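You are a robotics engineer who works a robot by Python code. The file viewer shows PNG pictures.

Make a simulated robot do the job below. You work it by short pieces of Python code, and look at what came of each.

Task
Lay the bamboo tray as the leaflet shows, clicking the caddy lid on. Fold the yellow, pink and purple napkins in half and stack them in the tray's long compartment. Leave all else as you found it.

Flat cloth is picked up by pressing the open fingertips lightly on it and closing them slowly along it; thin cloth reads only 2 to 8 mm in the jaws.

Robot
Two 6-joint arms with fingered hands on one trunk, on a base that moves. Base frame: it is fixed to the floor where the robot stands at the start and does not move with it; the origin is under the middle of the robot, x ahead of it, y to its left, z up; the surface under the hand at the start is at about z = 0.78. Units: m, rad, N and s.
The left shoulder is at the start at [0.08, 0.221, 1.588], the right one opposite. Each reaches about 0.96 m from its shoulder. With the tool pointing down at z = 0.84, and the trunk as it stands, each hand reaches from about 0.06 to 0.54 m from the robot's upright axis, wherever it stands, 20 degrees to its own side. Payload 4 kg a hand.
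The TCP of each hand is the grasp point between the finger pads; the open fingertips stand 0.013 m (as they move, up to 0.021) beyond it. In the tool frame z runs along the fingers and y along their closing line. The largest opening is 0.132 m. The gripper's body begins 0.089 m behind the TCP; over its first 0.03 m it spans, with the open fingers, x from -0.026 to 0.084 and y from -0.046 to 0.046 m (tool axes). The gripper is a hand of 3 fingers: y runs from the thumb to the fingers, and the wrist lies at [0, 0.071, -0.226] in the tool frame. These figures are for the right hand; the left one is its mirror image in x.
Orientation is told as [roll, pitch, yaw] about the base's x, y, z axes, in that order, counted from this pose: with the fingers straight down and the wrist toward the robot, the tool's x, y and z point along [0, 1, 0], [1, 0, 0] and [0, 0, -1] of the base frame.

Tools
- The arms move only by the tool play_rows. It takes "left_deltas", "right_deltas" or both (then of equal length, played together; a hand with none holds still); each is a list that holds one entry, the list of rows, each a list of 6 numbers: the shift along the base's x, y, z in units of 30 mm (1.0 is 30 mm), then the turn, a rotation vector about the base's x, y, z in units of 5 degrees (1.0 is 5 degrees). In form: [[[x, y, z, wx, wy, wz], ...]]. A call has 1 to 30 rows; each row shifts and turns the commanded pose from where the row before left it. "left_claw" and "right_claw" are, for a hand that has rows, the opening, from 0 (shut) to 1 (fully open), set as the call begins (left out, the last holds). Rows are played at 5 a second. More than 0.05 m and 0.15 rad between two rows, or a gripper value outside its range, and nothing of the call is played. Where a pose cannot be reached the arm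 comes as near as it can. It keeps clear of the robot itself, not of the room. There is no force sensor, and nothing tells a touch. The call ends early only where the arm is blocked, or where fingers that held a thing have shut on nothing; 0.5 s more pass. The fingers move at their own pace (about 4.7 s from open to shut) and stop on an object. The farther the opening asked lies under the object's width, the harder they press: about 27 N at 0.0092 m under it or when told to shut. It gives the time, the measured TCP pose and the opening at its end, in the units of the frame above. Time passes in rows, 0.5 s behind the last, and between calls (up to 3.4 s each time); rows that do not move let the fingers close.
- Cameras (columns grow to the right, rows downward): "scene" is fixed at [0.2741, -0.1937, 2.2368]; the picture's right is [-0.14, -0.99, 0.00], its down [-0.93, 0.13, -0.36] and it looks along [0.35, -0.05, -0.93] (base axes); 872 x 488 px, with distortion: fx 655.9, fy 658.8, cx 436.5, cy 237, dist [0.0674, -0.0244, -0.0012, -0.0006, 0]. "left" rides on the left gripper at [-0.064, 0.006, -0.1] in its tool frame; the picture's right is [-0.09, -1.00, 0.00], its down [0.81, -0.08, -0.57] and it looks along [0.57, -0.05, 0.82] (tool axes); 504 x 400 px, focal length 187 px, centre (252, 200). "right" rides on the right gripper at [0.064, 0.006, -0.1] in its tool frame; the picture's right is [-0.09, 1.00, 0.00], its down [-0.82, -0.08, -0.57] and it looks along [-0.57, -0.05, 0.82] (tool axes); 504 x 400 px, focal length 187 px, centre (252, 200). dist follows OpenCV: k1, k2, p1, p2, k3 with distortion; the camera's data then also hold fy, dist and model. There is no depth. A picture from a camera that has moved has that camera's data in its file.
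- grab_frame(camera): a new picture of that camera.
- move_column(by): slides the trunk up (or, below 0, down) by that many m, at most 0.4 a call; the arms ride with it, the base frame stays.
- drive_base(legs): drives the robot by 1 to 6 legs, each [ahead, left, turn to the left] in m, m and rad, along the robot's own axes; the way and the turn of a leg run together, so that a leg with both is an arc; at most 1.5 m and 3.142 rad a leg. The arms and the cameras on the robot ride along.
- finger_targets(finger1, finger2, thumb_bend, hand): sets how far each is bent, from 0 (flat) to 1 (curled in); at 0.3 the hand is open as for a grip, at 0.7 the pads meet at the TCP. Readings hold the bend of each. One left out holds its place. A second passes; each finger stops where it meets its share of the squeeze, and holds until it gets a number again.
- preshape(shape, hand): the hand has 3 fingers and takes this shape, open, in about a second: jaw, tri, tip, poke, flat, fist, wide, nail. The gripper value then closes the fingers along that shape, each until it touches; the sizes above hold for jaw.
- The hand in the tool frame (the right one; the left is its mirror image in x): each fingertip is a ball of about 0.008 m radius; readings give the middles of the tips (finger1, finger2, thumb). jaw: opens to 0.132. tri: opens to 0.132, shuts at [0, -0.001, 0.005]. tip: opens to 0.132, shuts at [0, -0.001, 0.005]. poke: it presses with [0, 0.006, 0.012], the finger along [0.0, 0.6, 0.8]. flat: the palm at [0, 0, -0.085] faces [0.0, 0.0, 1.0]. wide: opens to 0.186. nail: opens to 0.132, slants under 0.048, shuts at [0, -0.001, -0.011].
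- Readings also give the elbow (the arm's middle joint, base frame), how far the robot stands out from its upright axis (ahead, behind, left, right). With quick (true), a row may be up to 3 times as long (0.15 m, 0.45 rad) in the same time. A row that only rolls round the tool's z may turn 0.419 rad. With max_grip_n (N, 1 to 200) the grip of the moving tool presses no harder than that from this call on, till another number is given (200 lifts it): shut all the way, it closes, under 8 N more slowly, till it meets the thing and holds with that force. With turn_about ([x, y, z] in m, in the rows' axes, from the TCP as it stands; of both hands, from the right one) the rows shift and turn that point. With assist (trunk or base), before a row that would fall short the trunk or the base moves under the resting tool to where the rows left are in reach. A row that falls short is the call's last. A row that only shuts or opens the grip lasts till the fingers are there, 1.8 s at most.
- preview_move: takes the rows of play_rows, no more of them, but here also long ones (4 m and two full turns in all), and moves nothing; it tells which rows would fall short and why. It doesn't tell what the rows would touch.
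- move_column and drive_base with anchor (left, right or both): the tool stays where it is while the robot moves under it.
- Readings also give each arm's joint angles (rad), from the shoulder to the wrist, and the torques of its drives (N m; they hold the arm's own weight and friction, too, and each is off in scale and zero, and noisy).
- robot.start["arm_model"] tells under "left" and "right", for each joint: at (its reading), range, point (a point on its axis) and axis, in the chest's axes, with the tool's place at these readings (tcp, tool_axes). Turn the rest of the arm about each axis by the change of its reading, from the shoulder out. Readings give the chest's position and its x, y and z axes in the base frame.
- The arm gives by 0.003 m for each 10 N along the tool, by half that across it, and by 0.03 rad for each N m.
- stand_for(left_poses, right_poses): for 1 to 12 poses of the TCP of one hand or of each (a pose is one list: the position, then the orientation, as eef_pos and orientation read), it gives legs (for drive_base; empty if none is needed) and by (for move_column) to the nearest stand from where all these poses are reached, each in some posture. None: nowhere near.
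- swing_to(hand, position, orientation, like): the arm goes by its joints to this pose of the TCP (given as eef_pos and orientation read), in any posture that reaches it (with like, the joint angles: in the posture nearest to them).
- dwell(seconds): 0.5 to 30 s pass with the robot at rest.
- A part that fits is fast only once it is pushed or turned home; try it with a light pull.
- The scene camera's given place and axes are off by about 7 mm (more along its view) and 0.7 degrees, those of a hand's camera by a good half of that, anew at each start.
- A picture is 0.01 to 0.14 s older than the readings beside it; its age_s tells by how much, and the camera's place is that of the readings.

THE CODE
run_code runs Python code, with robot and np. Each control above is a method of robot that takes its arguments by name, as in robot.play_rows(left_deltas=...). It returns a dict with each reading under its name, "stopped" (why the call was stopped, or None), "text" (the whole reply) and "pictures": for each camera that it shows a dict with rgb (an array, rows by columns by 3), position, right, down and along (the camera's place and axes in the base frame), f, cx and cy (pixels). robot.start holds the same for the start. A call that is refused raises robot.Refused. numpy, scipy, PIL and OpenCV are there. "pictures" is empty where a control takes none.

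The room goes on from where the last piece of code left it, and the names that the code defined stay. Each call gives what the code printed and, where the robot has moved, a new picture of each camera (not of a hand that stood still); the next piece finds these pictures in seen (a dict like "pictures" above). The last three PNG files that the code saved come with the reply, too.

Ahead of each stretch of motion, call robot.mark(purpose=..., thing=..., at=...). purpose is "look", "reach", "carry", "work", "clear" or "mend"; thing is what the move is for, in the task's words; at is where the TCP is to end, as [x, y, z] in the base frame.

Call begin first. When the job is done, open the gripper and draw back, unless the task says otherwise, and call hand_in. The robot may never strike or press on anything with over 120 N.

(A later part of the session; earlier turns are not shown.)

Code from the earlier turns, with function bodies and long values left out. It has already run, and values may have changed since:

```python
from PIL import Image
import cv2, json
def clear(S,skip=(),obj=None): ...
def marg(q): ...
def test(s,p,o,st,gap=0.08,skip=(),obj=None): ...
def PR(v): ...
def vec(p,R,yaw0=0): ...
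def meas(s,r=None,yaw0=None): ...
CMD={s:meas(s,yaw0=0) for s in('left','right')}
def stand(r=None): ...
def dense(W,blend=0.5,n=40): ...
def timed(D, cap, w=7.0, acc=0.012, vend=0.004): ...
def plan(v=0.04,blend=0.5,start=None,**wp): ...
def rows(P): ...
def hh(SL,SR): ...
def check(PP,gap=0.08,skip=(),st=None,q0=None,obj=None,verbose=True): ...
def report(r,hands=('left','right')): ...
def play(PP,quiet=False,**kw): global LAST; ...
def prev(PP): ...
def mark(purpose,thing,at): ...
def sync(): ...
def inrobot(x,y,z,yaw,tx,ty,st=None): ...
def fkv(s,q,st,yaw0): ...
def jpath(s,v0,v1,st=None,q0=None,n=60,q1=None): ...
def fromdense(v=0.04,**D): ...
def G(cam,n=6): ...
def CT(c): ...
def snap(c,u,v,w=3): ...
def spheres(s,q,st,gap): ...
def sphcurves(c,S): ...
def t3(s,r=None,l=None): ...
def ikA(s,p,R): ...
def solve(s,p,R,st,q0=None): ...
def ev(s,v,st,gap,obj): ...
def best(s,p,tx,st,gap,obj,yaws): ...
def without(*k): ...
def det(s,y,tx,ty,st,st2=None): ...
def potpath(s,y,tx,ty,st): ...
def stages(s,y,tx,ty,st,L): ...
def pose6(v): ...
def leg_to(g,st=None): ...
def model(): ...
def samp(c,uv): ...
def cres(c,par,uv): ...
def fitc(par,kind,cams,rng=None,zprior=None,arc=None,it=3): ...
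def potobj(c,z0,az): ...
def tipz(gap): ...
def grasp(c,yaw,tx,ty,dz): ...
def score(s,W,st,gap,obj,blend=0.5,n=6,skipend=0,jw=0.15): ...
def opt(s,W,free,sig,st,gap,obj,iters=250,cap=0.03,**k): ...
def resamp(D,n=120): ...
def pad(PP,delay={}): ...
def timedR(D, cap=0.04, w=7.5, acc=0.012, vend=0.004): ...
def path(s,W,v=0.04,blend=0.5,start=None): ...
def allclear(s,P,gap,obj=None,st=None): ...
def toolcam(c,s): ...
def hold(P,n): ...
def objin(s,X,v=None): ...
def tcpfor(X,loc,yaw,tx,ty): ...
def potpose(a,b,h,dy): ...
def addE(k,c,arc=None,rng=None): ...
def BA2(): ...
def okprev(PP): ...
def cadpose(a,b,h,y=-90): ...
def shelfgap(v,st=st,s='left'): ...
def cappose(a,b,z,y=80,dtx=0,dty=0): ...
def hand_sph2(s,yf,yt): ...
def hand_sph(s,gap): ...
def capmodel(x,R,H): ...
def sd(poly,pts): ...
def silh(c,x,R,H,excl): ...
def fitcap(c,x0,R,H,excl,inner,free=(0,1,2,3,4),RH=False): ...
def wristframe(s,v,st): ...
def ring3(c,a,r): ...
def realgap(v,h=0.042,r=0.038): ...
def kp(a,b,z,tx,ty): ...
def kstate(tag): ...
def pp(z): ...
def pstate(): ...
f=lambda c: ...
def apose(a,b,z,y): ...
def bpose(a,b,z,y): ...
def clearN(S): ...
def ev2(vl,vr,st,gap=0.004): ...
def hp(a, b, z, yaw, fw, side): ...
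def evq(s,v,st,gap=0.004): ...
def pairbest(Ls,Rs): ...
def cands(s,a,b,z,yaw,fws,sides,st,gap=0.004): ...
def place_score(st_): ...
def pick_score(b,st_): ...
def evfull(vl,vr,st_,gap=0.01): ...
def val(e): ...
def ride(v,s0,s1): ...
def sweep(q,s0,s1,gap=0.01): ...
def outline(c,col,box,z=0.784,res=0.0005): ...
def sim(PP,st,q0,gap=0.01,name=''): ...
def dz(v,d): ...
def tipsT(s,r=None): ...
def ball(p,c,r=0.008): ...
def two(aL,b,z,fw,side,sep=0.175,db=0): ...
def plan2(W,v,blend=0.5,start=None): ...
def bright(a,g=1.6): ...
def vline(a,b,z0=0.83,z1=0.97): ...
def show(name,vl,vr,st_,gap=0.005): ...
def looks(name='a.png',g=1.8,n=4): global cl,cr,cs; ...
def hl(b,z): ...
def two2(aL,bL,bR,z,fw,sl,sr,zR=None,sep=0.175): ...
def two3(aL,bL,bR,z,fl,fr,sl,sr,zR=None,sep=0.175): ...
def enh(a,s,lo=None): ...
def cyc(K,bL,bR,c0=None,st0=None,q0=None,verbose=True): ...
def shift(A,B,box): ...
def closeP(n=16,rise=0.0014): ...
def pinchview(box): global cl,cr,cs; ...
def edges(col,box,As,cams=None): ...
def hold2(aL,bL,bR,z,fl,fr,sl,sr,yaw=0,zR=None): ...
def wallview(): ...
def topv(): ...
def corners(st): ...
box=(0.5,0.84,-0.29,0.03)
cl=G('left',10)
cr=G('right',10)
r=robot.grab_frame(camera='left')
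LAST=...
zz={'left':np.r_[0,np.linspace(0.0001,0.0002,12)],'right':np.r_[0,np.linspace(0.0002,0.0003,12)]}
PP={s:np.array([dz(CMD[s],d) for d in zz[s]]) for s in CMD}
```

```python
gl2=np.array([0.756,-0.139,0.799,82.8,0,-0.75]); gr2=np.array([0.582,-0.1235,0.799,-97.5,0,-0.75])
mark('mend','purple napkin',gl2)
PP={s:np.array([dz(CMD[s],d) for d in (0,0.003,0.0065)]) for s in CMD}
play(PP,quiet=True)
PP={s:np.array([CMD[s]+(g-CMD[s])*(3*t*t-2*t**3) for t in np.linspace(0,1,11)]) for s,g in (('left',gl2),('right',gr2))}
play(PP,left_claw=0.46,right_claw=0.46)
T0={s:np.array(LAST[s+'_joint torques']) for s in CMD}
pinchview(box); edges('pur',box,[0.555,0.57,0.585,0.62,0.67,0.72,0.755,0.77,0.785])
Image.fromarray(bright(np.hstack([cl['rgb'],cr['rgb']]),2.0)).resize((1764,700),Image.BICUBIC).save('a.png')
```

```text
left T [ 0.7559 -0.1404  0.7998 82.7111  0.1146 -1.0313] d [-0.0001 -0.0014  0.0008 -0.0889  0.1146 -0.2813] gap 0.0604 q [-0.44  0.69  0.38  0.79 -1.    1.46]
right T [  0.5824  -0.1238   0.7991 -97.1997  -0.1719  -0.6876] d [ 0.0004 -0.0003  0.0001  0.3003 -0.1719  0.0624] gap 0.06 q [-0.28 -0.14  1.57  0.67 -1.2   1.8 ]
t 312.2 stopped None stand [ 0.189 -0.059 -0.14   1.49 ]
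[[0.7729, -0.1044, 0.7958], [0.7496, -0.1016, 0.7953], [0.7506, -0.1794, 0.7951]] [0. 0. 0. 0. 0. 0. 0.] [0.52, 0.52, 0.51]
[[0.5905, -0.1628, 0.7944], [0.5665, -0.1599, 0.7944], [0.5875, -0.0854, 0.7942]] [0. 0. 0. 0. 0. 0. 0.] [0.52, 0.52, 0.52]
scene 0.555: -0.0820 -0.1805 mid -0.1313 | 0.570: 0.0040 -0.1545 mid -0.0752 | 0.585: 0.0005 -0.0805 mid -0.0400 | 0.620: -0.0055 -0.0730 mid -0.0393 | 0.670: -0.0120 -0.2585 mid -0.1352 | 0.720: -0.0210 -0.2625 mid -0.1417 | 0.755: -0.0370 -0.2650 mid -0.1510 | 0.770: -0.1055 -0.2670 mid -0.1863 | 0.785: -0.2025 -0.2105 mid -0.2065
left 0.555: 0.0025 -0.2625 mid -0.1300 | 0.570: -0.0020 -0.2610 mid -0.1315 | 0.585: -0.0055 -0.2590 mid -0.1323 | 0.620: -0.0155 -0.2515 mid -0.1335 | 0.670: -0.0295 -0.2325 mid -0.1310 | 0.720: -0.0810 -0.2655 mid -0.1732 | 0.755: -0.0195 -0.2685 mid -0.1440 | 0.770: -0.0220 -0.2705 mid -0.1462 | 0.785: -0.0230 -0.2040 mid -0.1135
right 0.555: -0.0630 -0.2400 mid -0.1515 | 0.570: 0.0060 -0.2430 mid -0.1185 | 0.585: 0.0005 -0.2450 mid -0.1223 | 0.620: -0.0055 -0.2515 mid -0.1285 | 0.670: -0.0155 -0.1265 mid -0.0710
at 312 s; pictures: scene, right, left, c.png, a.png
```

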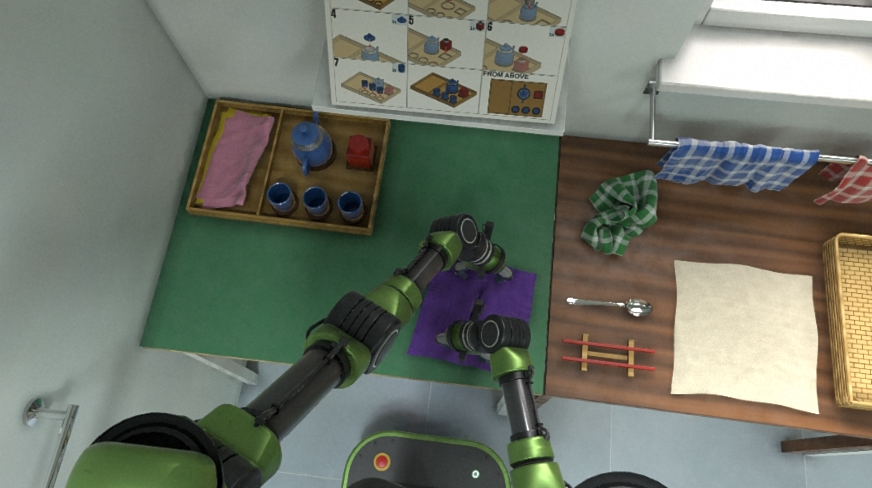

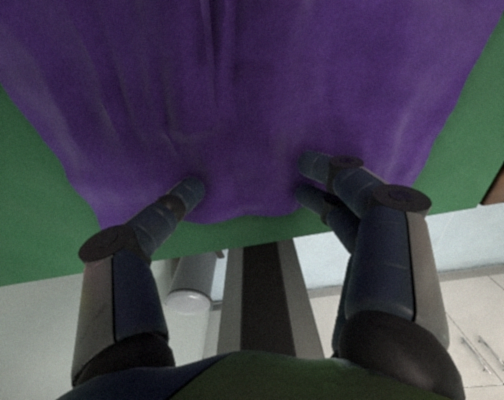

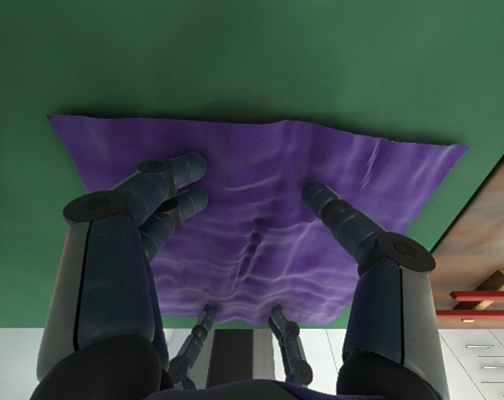

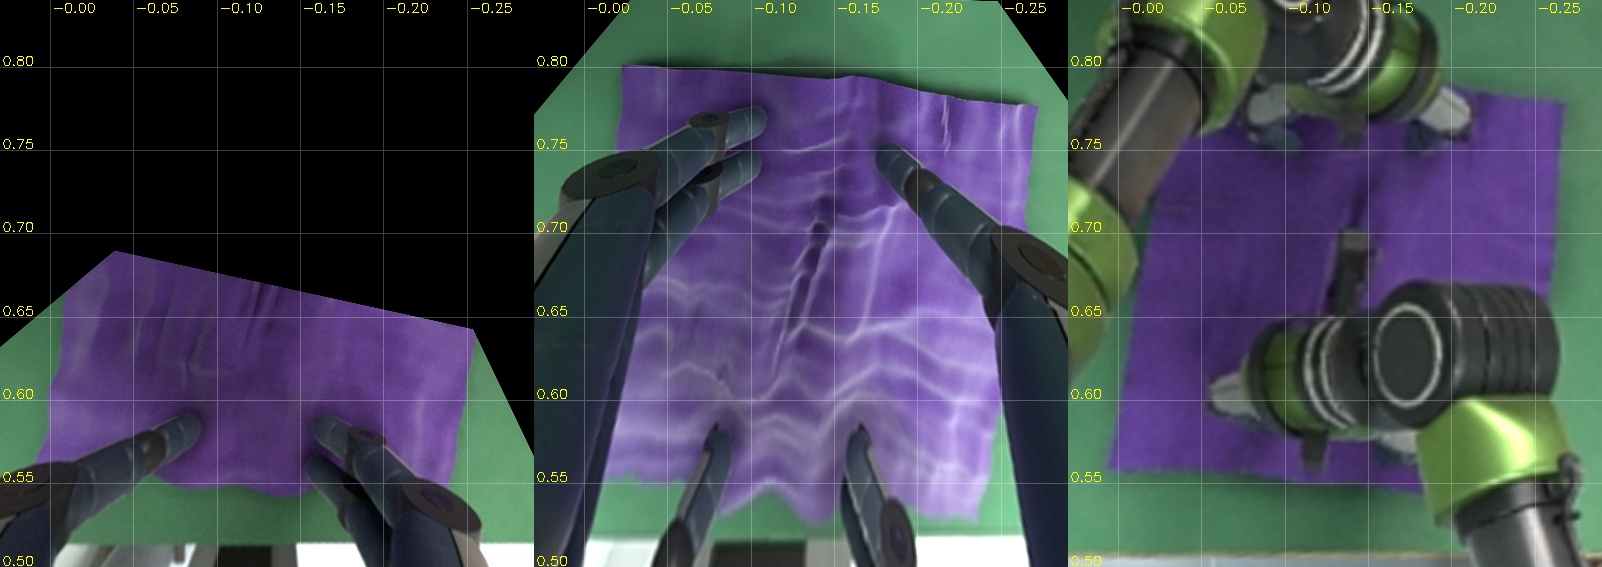

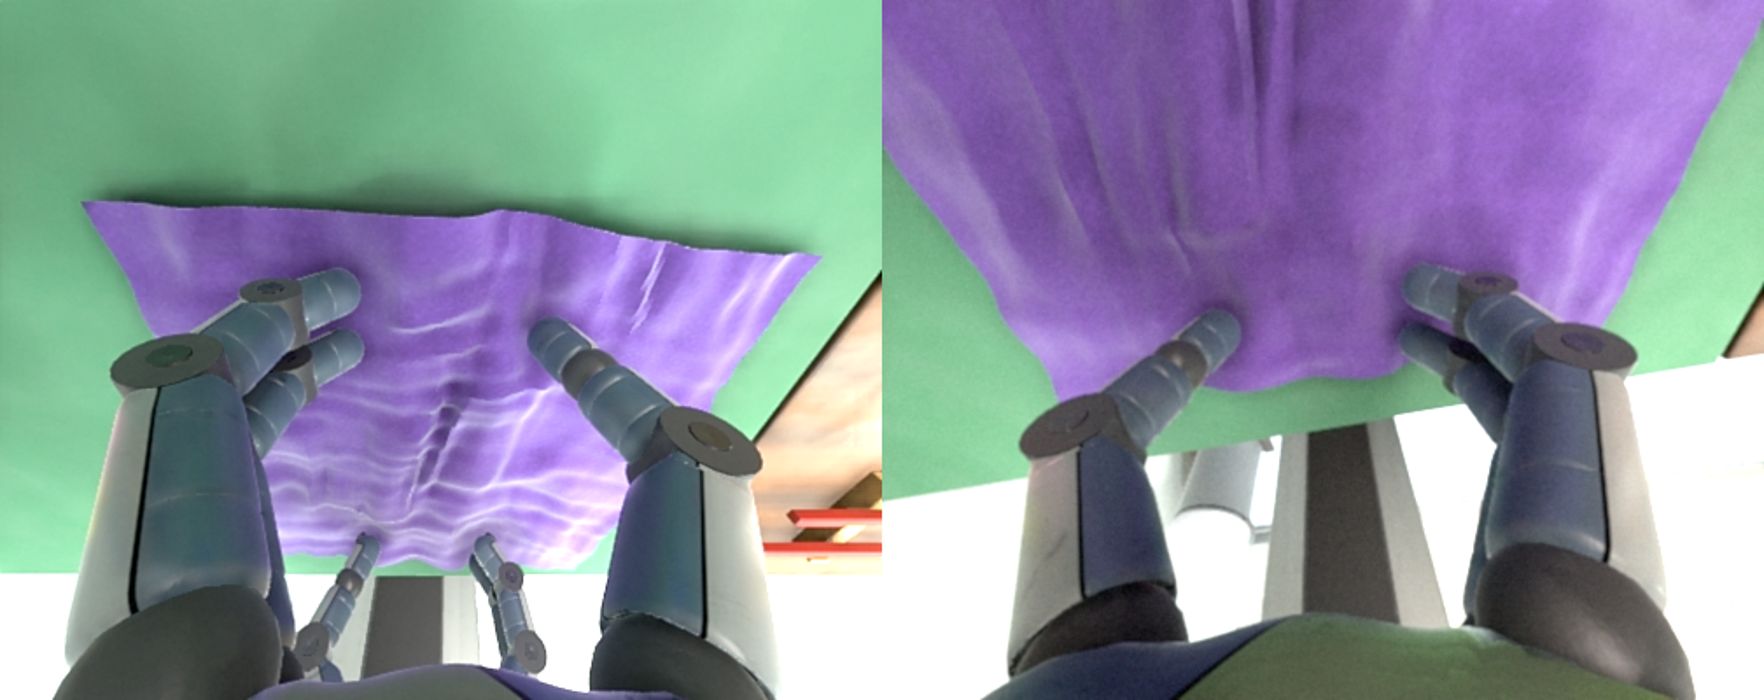

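```python
tl=dz(CMD['left'],0.7884-0.7954); tr=dz(CMD['right'],0.7884-0.7943)
PP=plan2([(tl,tr)],0.004)
mark('reach','purple napkin',tl)
play(PP,quiet=True)
for s in CMD: print(s,tipsT(s).round(4).tolist(),(meas(s)-CMD[s]).round(4))
mark('work','purple napkin',tl)
PP={s:np.array([dz(CMD[s],d) for d in np.linspace(0,0.0004,10)]) for s in CMD}
play(PP,left_claw=0.23,right_claw=0.23,max_grip_n=14)
pinchview(box); edges('pur',box,[0.555,0.57,0.585,0.62,0.67,0.72,0.755,0.77,0.785])
Image.fromarray(bright(np.hstack([cl['rgb'],cr['rgb']]),2.0)).resize((1764,700),Image.BICUBIC).save('a.png')
```

```text
left [[0.772, -0.1037, 0.7906], [0.7488, -0.101, 0.7901], [0.7499, -0.1788, 0.7901]] [-0.0009 -0.0008  0.0027  0.0238 -0.1146 -0.1667]
right [[0.5902, -0.162, 0.7898], [0.5662, -0.1592, 0.7898], [0.5872, -0.0846, 0.7899]] [ 0.0001  0.0005  0.0015  0.3008 -0.1146  0.2343]
left T [ 0.7544 -0.1391  0.794  82.7101 -0.     -0.974 ] d [-0.0016 -0.0001  0.0016 -0.0899 -0.     -0.224 ] gap 0.0208 q [-0.44  0.75  0.23  0.84 -0.94  1.39]
right T [  0.5822  -0.1237   0.7941 -97.7134   0.1146  -0.9167] d [ 0.0002 -0.0002  0.0006 -0.2134  0.1146 -0.1667] gap 0.0176 q [-0.28 -0.14  1.55  0.67 -1.18  1.8 ]
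t 315.5 stopped None stand [ 0.188 -0.059 -0.14   1.49 ]
[[0.7686, -0.1256, 0.7896], [0.7445, -0.1214, 0.7892], [0.7518, -0.1557, 0.7904]] [-0.28 -0.62 -0.19 -0.79  0.1  -0.11 -0.03] [0.66, 0.66, 0.63]
[[0.5918, -0.1399, 0.7889], [0.5681, -0.1365, 0.7893], [0.5836, -0.1076, 0.7904]] [-0.15 -1.78 -0.51 -0.94 -0.3  -0.15  0.1 ] [0.67, 0.66, 0.65]
scene 0.555: -0.0265 -0.1790 mid -0.1027 | 0.570: -0.0280 -0.1095 mid -0.0688 | 0.585: -0.0280 -0.0860 mid -0.0570 | 0.620: -0.0290 -0.0735 mid -0.0513 | 0.670: -0.0310 -0.2405 mid -0.1358 | 0.720: -0.0365 -0.2450 mid -0.1408 | 0.755: -0.0365 -0.2480 mid -0.1423 | 0.770: -0.0685 -0.2495 mid -0.1590 | 0.785: -0.0800 -0.0860 mid -0.0830
left 0.555: -0.0140 -0.2185 mid -0.1162 | 0.570: -0.0180 -0.2205 mid -0.1192 | 0.585: -0.0245 -0.2245 mid -0.1245 | 0.620: -0.0510 -0.2240 mid -0.1375 | 0.670: -0.0645 -0.2105 mid -0.1375 | 0.720: -0.1065 -0.2475 mid -0.1770 | 0.755: -0.0315 -0.2515 mid -0.1415 | 0.770: -0.0335 -0.2560 mid -0.1447 | 0.785: -0.0320 -0.1685 mid -0.1003
right 0.555: -0.0830 -0.2160 mid -0.1495 | 0.570: -0.0280 -0.2195 mid -0.1237 | 0.585: -0.0260 -0.2225 mid -0.1242 | 0.620: -0.0285 -0.2300 mid -0.1293 | 0.670: -0.0310 -0.1210 mid -0.0760
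at 316 s; pictures: scene, right, left, c.png, a.png
```

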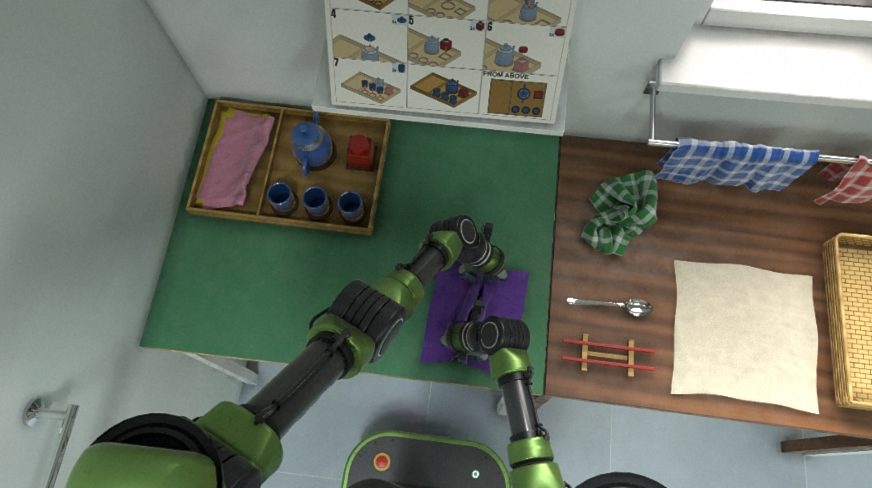

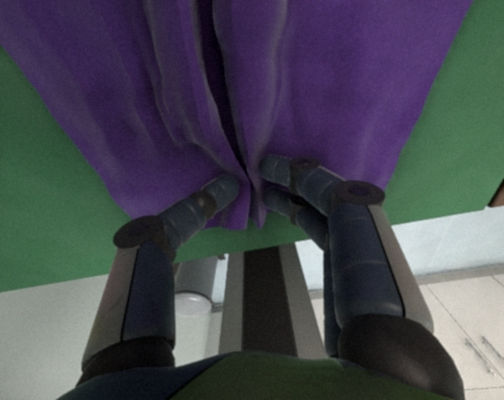

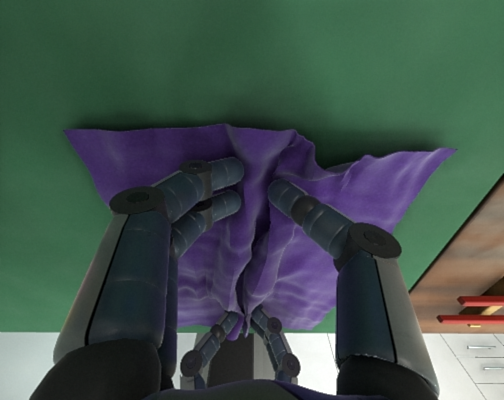

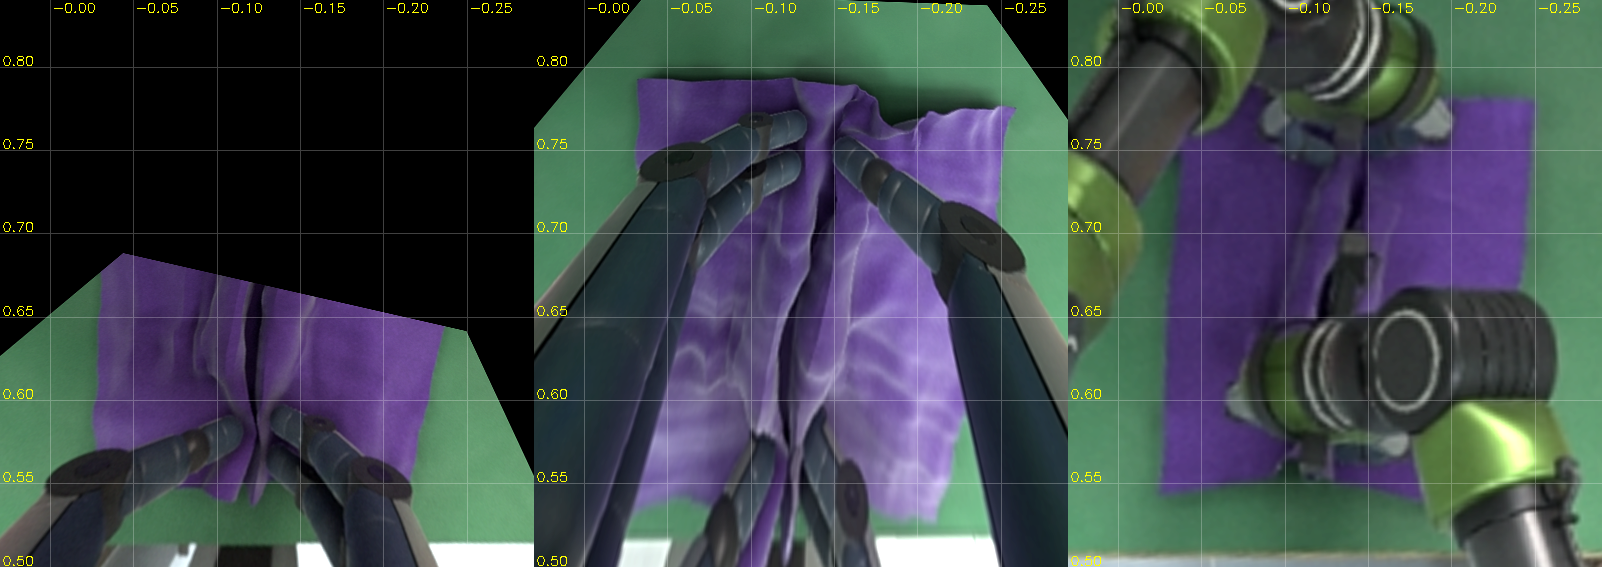

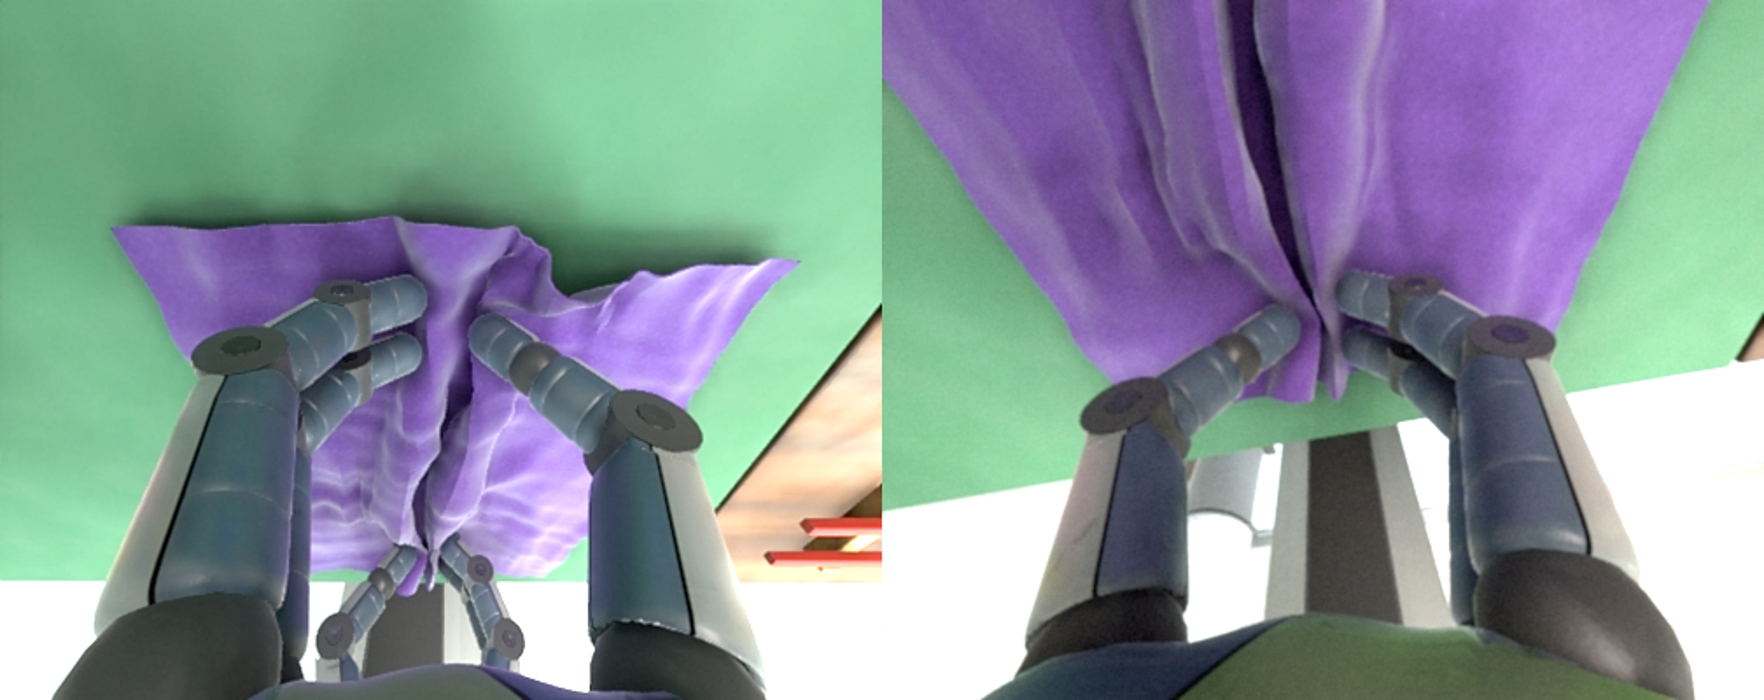

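```python
mark('mend','purple napkin',CMD['right'])
PP={'right':np.array([dz(CMD['right'],d) for d in np.r_[0,np.full(10,-0.0002)]])}
play(PP,right_claw=0.5,max_grip_n=25)
pinchview(box); edges('pur',box,[0.555,0.57,0.585,0.62,0.67,0.72,0.755,0.77,0.785])
Image.fromarray(bright(np.hstack([cl['rgb'],cr['rgb']]),2.0)).resize((1764,700),Image.BICUBIC).save('a.png')
```

```text
right T [  0.5821  -0.1235   0.7942 -97.7135   0.1146  -0.8021] d [ 0.0001 -0.      0.0009 -0.2135  0.1146 -0.0521] gap 0.028 q [-0.28 -0.14  1.55  0.67 -1.18  1.8 ]
t 318.3 stopped None stand [ 0.188 -0.059 -0.14   1.49 ]
[[0.7686, -0.1256, 0.7895], [0.7445, -0.1214, 0.7892], [0.7523, -0.157, 0.791]] [-0.11 -0.54 -0.06 -1.3   0.1  -0.07  0.03] [0.66, 0.65, 0.63]
[[0.5912, -0.1468, 0.7886], [0.5667, -0.1428, 0.789], [0.5841, -0.1035, 0.791]] [ 0.36 -2.44 -0.09 -0.58 -0.44  0.03  0.01] [0.61, 0.62, 0.62]
scene 0.555: -0.0135 -0.1785 mid -0.0960 | 0.570: -0.0165 -0.1350 mid -0.0758 | 0.585: -0.0185 -0.0875 mid -0.0530 | 0.620: -0.0215 -0.0735 mid -0.0475 | 0.670: -0.0265 -0.2450 mid -0.1358 | 0.720: -0.0340 -0.2490 mid -0.1415 | 0.755: -0.0360 -0.2485 mid -0.1423 | 0.770: -0.0690 -0.2490 mid -0.1590
left 0.555: -0.0130 -0.2260 mid -0.1195 | 0.570: -0.0185 -0.2290 mid -0.1237 | 0.585: -0.0245 -0.2320 mid -0.1283 | 0.620: -0.0505 -0.2245 mid -0.1375 | 0.670: -0.0550 -0.2110 mid -0.1330 | 0.720: -0.1060 -0.2495 mid -0.1778 | 0.755: -0.0290 -0.2525 mid -0.1408 | 0.770: -0.0335 -0.2560 mid -0.1447 | 0.785: -0.0325 -0.1685 mid -0.1005
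right 0.555: -0.0775 -0.2245 mid -0.1510 | 0.570: -0.0165 -0.2280 mid -0.1222 | 0.585: -0.0170 -0.2290 mid -0.1230 | 0.620: -0.0210 -0.2360 mid -0.1285 | 0.670: -0.0260 -0.1220 mid -0.0740
at 318 s; pictures: scene, right, c.png, a.png
```

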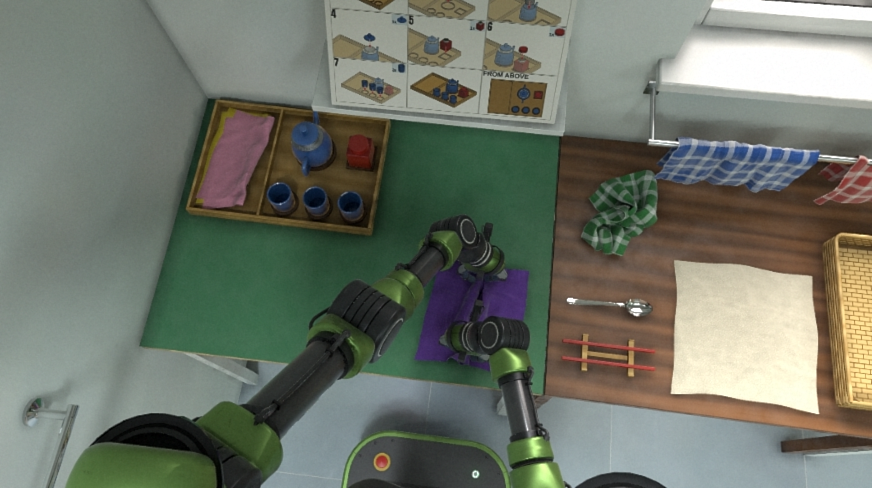

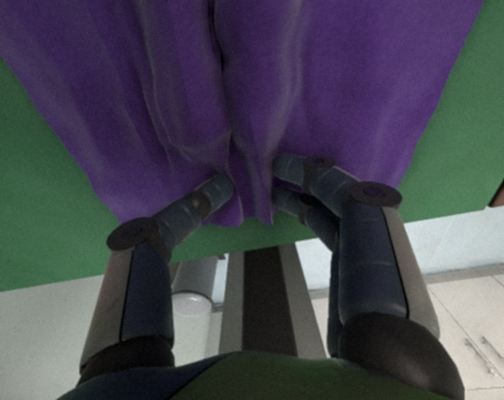

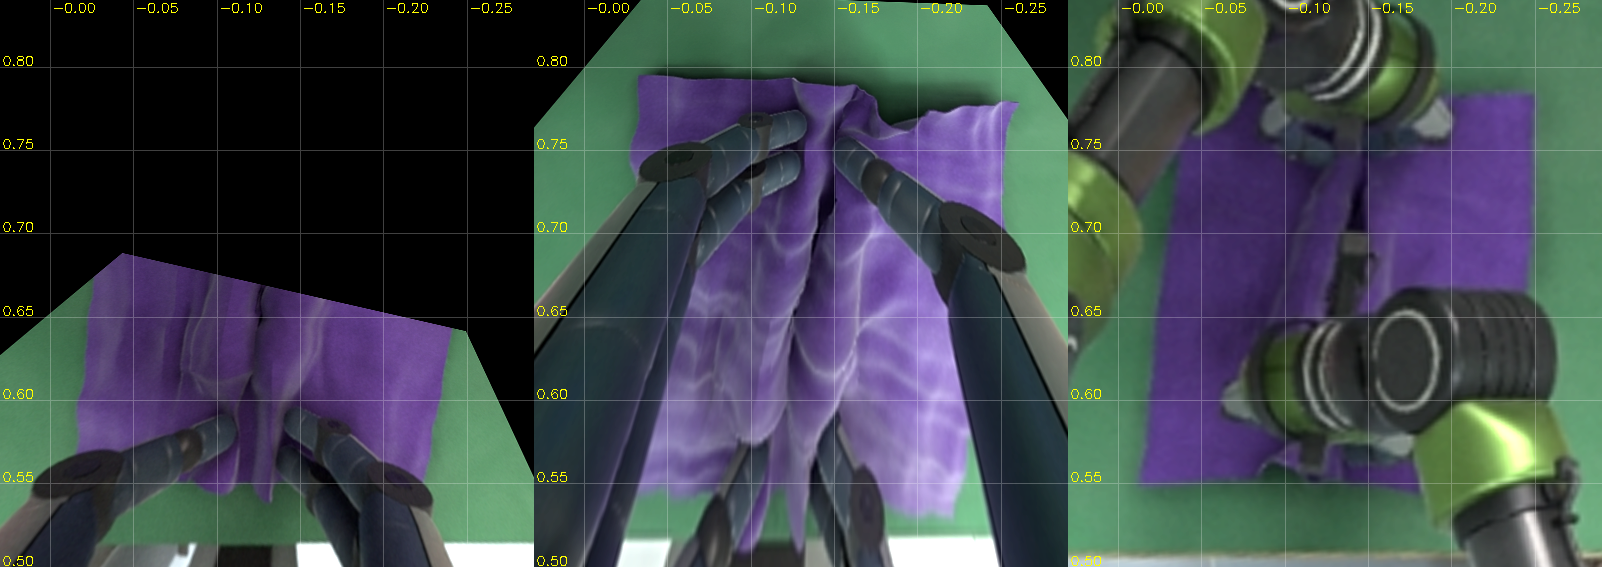

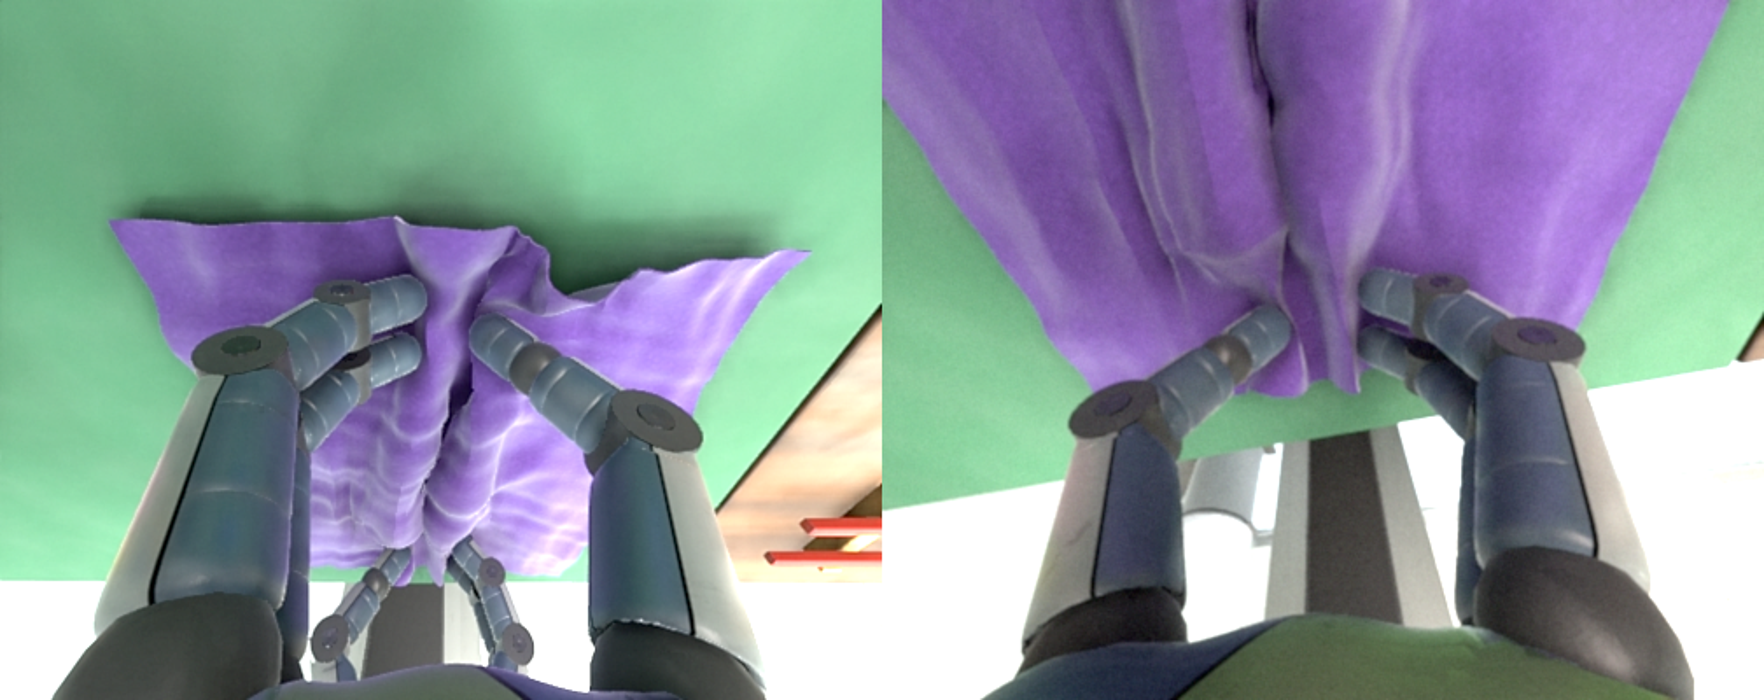

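```python
cr=G('right',16); cl=G('left',16)
def enh(im):
    g=cv2.cvtColor(im,cv2.COLOR_RGB2LAB); g[...,0]=cv2.createCLAHE(3.0,(3,3)).apply(g[...,0]); return cv2.cvtColor(g,cv2.COLOR_LAB2RGB)
a=enh(np.array(Image.fromarray(bright(cr['rgb'][90:250,170:330],2.2)).resize((900,900),Image.BICUBIC)))
b=enh(np.array(Image.fromarray(bright(cl['rgb'][260:360,195:295],1.6)).resize((900,900),Image.BICUBIC)))
Image.fromarray(np.hstack([a,b])).save('a.png')
```

```text
at 318 s; pictures: a.png
```

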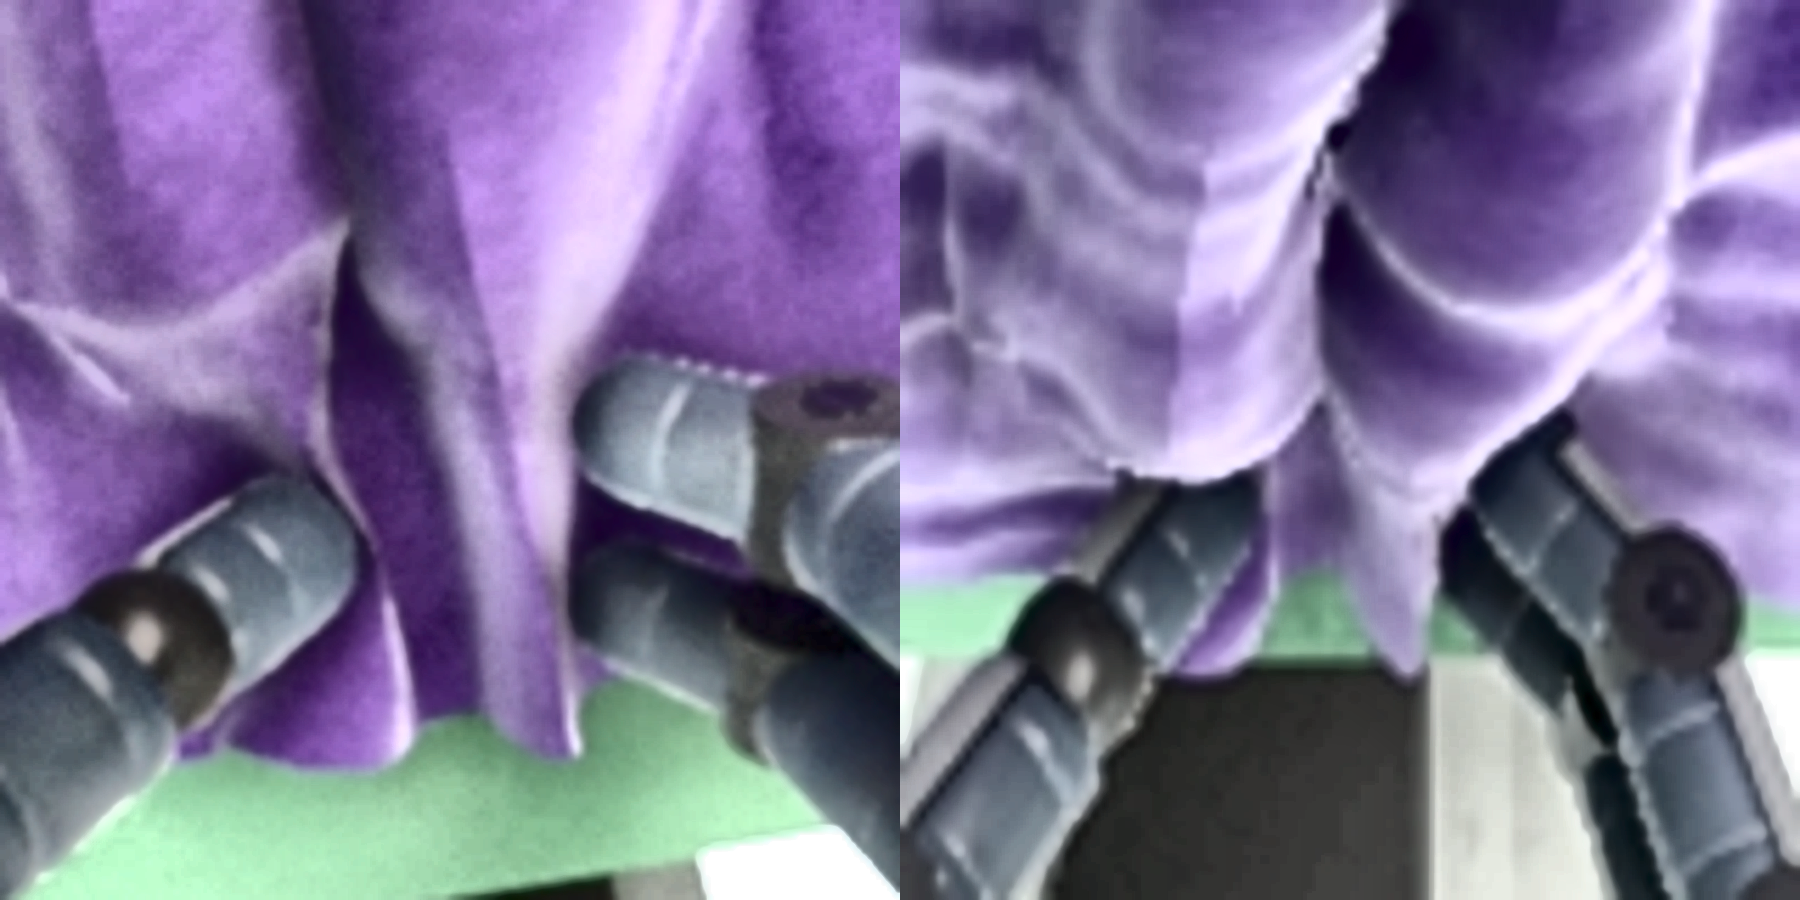

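```python
PP={'right':np.array([dz(CMD['right'],d) for d in np.r_[0,0.0005,np.full(9,0.0008)]])}
play(PP,right_claw=0.52,max_grip_n=25)
pinchview(box); edges('pur',box,[0.555,0.57,0.585,0.62,0.67,0.72,0.755,0.77,0.785])
Image.fromarray(bright(np.hstack([cl['rgb'],cr['rgb']]),2.0)).resize((1764,700),Image.BICUBIC).save('a.png')
```

```text
right T [  0.5818  -0.1234   0.7943 -97.7134   0.1146  -0.9167] d [-0.0002  0.0001  0.0002 -0.2134  0.1146 -0.1667] gap 0.0328 q [-0.29 -0.14  1.55  0.67 -1.18  1.8 ]
t 321.1 stopped None stand [ 0.188 -0.059 -0.14   1.49 ]
[[0.7686, -0.1256, 0.7895], [0.7445, -0.1214, 0.7892], [0.7523, -0.157, 0.791]] [-0.09 -0.45  0.07 -0.94  0.13 -0.11 -0.02] [0.66, 0.65, 0.63]
[[0.5902, -0.1494, 0.7898], [0.566, -0.1455, 0.7906], [0.5844, -0.1015, 0.7908]] [-0.58 -1.67 -0.35 -0.26 -0.19  0.04  0.01] [0.6, 0.6, 0.61]
scene 0.555: -0.0080 -0.1785 mid -0.0932 | 0.570: -0.0095 -0.1390 mid -0.0743 | 0.585: -0.0110 -0.0830 mid -0.0470 | 0.620: -0.0155 -0.0730 mid -0.0443 | 0.670: -0.0235 -0.2420 mid -0.1328 | 0.720: -0.0340 -0.2470 mid -0.1405 | 0.755: -0.0360 -0.2490 mid -0.1425 | 0.770: -0.0685 -0.2505 mid -0.1595 | 0.785: -0.0820 -0.0845 mid -0.0833
left 0.555: -0.0130 -0.2190 mid -0.1160 | 0.570: -0.0185 -0.2210 mid -0.1197 | 0.585: -0.0250 -0.2255 mid -0.1253 | 0.620: -0.0510 -0.2240 mid -0.1375 | 0.670: -0.0645 -0.2110 mid -0.1377 | 0.720: -0.1060 -0.2490 mid -0.1775 | 0.755: -0.0285 -0.2530 mid -0.1408 | 0.770: -0.0335 -0.2600 mid -0.1467 | 0.785: -0.0330 -0.1685 mid -0.1008
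right 0.555: -0.0790 -0.2165 mid -0.1477 | 0.570: -0.0090 -0.2205 mid -0.1148 | 0.585: -0.0110 -0.2230 mid -0.1170 | 0.620: -0.0160 -0.2315 mid -0.1237 | 0.670: -0.0230 -0.1200 mid -0.0715
at 321 s; pictures: scene, right, c.png, a.png
```

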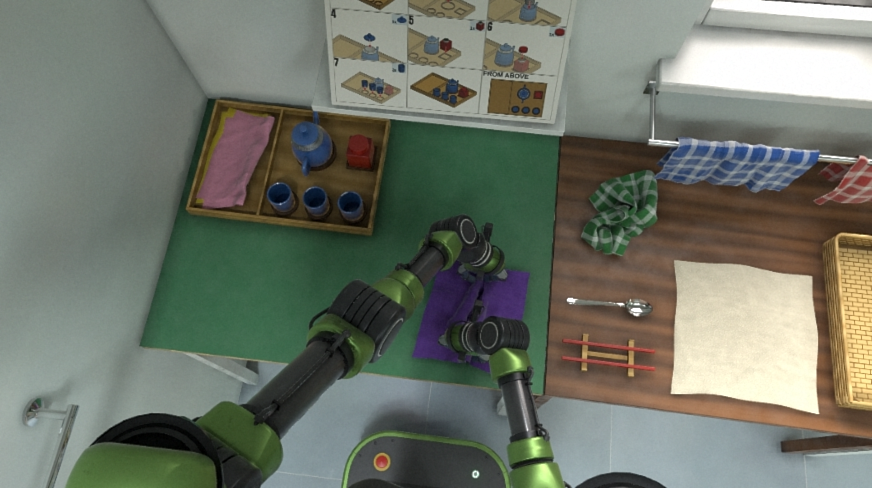

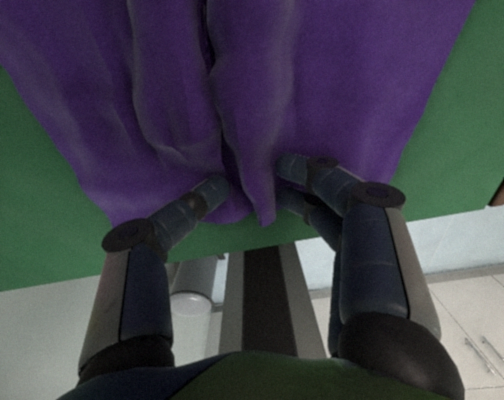

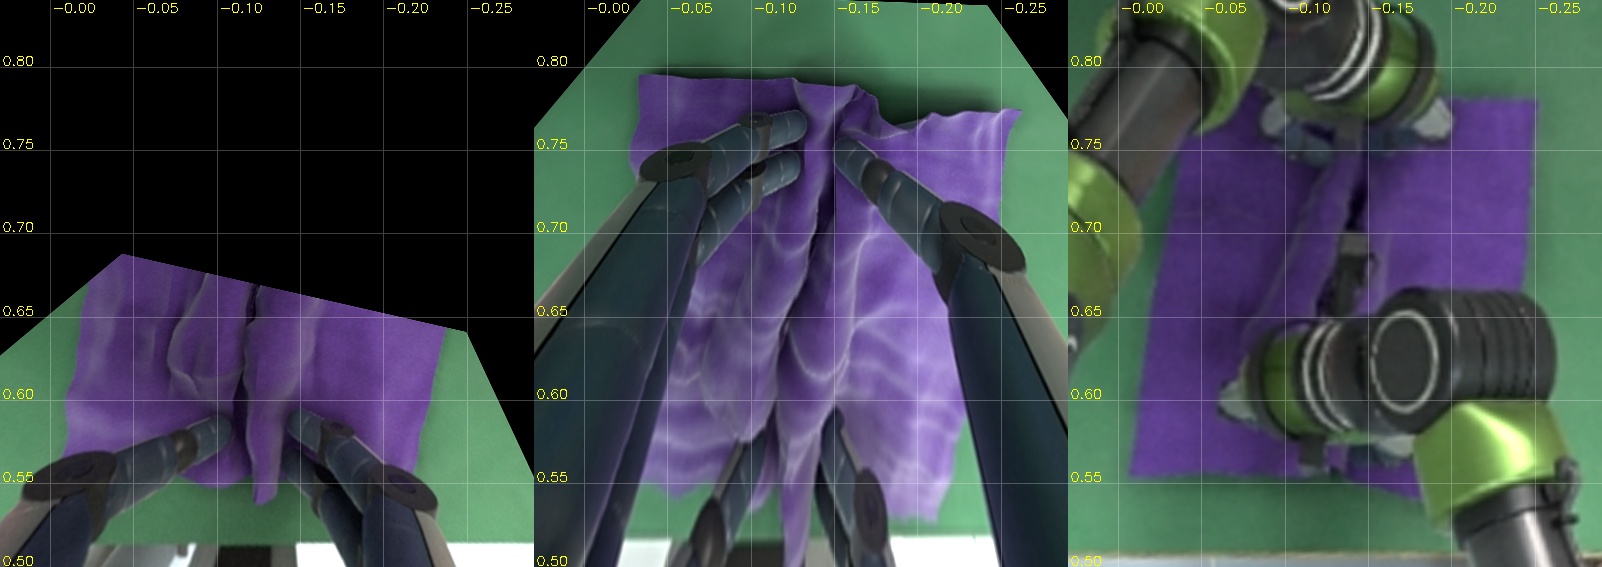

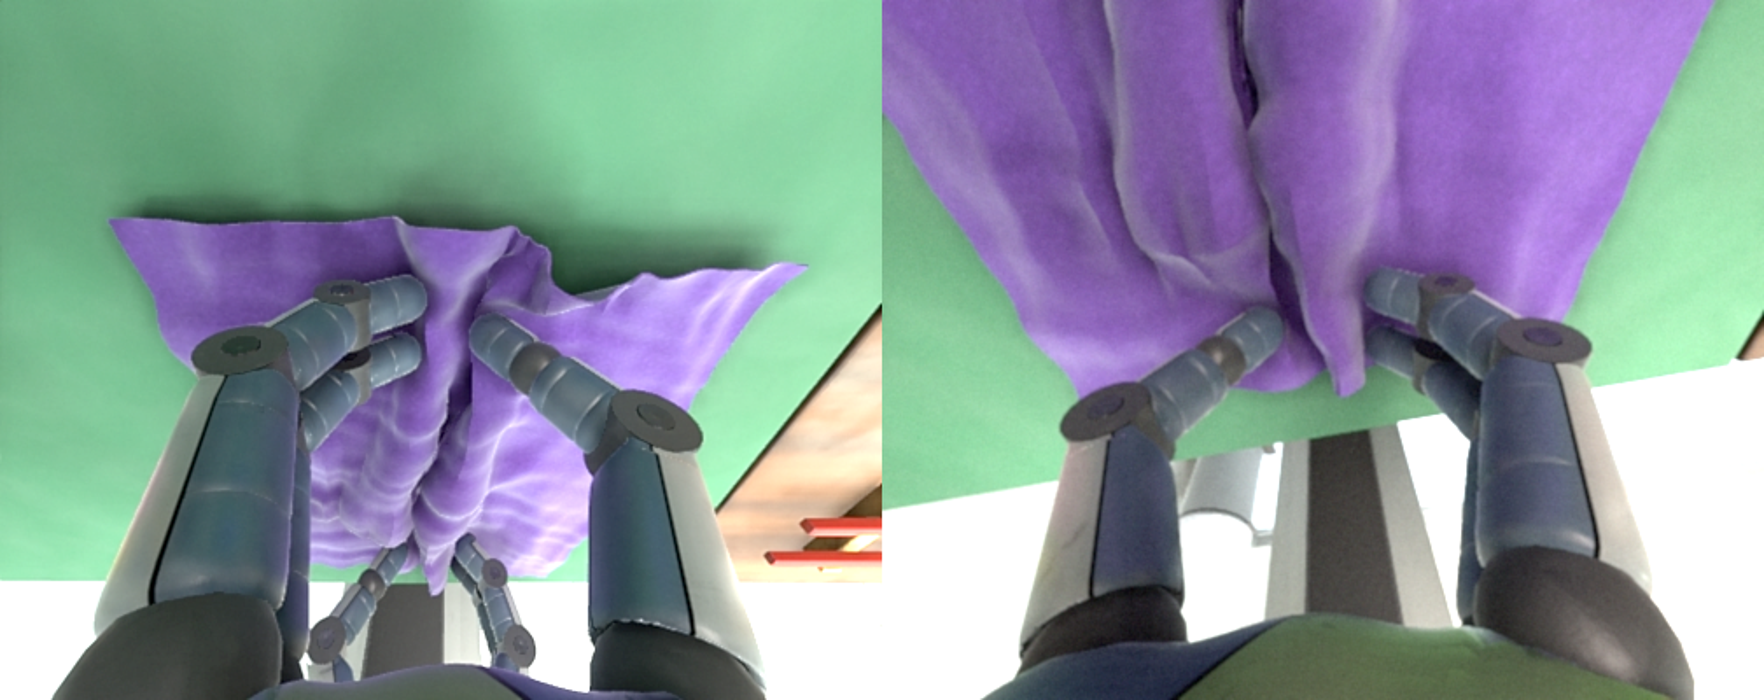

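```python
def about(v,pt,dty,dzz=0):
    v2=np.array(v,float); v2[5]+=dty
    p,R=PR(v); _,R2=PR(v2); v2[:3]=pt+R2@R.T@(p-pt); v2[2]+=dzz; return v2
th=tipsT('right')[2]-(meas('right')-CMD['right'])[:3]
tr=about(CMD['right'],th,-4,-0.0013)
PP={'right':np.array([CMD['right']+(tr-CMD['right'])*t for t in (0,0.3,0.7,1)])}
mark('work','purple napkin',tr)
play(PP); print(tipsT('right').round(4).tolist(),LAST['right_bend'])
LAST=robot.finger_targets(finger1=0.77,finger2=0.77,hand='right'); report(LAST)
pinchview(box); edges('pur',box,[0.555,0.57,0.585,0.62,0.67,0.72,0.755,0.77,0.785])
Image.fromarray(bright(np.hstack([cl['rgb'],cr['rgb']]),2.0)).resize((1764,700),Image.BICUBIC).save('a.png')
```

```text
right T [  0.5825  -0.1224   0.7954 -97.5997   0.      -4.5264] d [ 0.0005  0.0008  0.0011 -0.0997  0.      0.2236] gap 0.0324 q [-0.33 -0.12  1.55  0.6  -1.19  1.87]
t 322.2 stopped None stand [ 0.188 -0.059 -0.14   1.49 ]
[[0.5909, -0.1485, 0.7924], [0.5667, -0.1446, 0.7932], [0.5851, -0.1008, 0.7906]] [0.6, 0.6, 0.61]
left T [ 0.7544 -0.1391  0.794  82.7101 -0.     -0.9167] d [-0.0016 -0.0001  0.0016 -0.0899 -0.     -0.1667] gap 0.0208 q [-0.44  0.75  0.23  0.84 -0.94  1.39]
right T [  0.5825  -0.1225   0.7956 -97.5997   0.      -4.5264] d [ 0.0005  0.0007  0.0013 -0.0997  0.      0.2236] gap 0.0084 q [-0.33 -0.12  1.55  0.6  -1.19  1.87]
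t 323.1 stopped None stand [ 0.188 -0.059 -0.14   1.49 ]
[[0.7686, -0.1256, 0.7895], [0.7445, -0.1214, 0.7892], [0.7523, -0.157, 0.791]] [-0.37 -0.8  -0.16 -1.07  0.11 -0.16  0.03] [0.66, 0.65, 0.63]
[[0.5949, -0.1206, 0.7979], [0.571, -0.1173, 0.7978], [0.5851, -0.1008, 0.7908]] [-0.33 -2.01 -0.14 -1.45 -0.31 -0.15  0.04] [0.77, 0.77, 0.61]
scene 0.555: -0.0080 -0.1635 mid -0.0858 | 0.570: -0.0095 -0.0995 mid -0.0545 | 0.585: -0.0115 -0.0790 mid -0.0452 | 0.620: -0.0155 -0.0665 mid -0.0410 | 0.670: -0.0235 -0.2355 mid -0.1295 | 0.720: -0.0335 -0.2440 mid -0.1388 | 0.755: -0.0365 -0.2505 mid -0.1435 | 0.770: -0.0685 -0.2505 mid -0.1595 | 0.785: -0.0810 -0.0845 mid -0.0828
left 0.555: -0.0135 -0.2010 mid -0.1073 | 0.570: -0.0180 -0.2040 mid -0.1110 | 0.585: -0.0245 -0.2115 mid -0.1180 | 0.620: -0.0505 -0.2210 mid -0.1358 | 0.670: -0.0645 -0.2110 mid -0.1377 | 0.720: -0.1060 -0.2470 mid -0.1765 | 0.755: -0.0285 -0.2585 mid -0.1435 | 0.770: -0.0335 -0.1810 mid -0.1072 | 0.785: -0.0325 -0.1690 mid -0.1008
right 0.555: -0.0775 -0.1075 mid -0.0925 | 0.570: -0.0090 -0.2030 mid -0.1060 | 0.585: -0.0110 -0.2085 mid -0.1098 | 0.620: -0.0160 -0.2200 mid -0.1180 | 0.670: -0.0280 -0.1195 mid -0.0737
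at 323 s; pictures: scene, right, c.png, a.png
```

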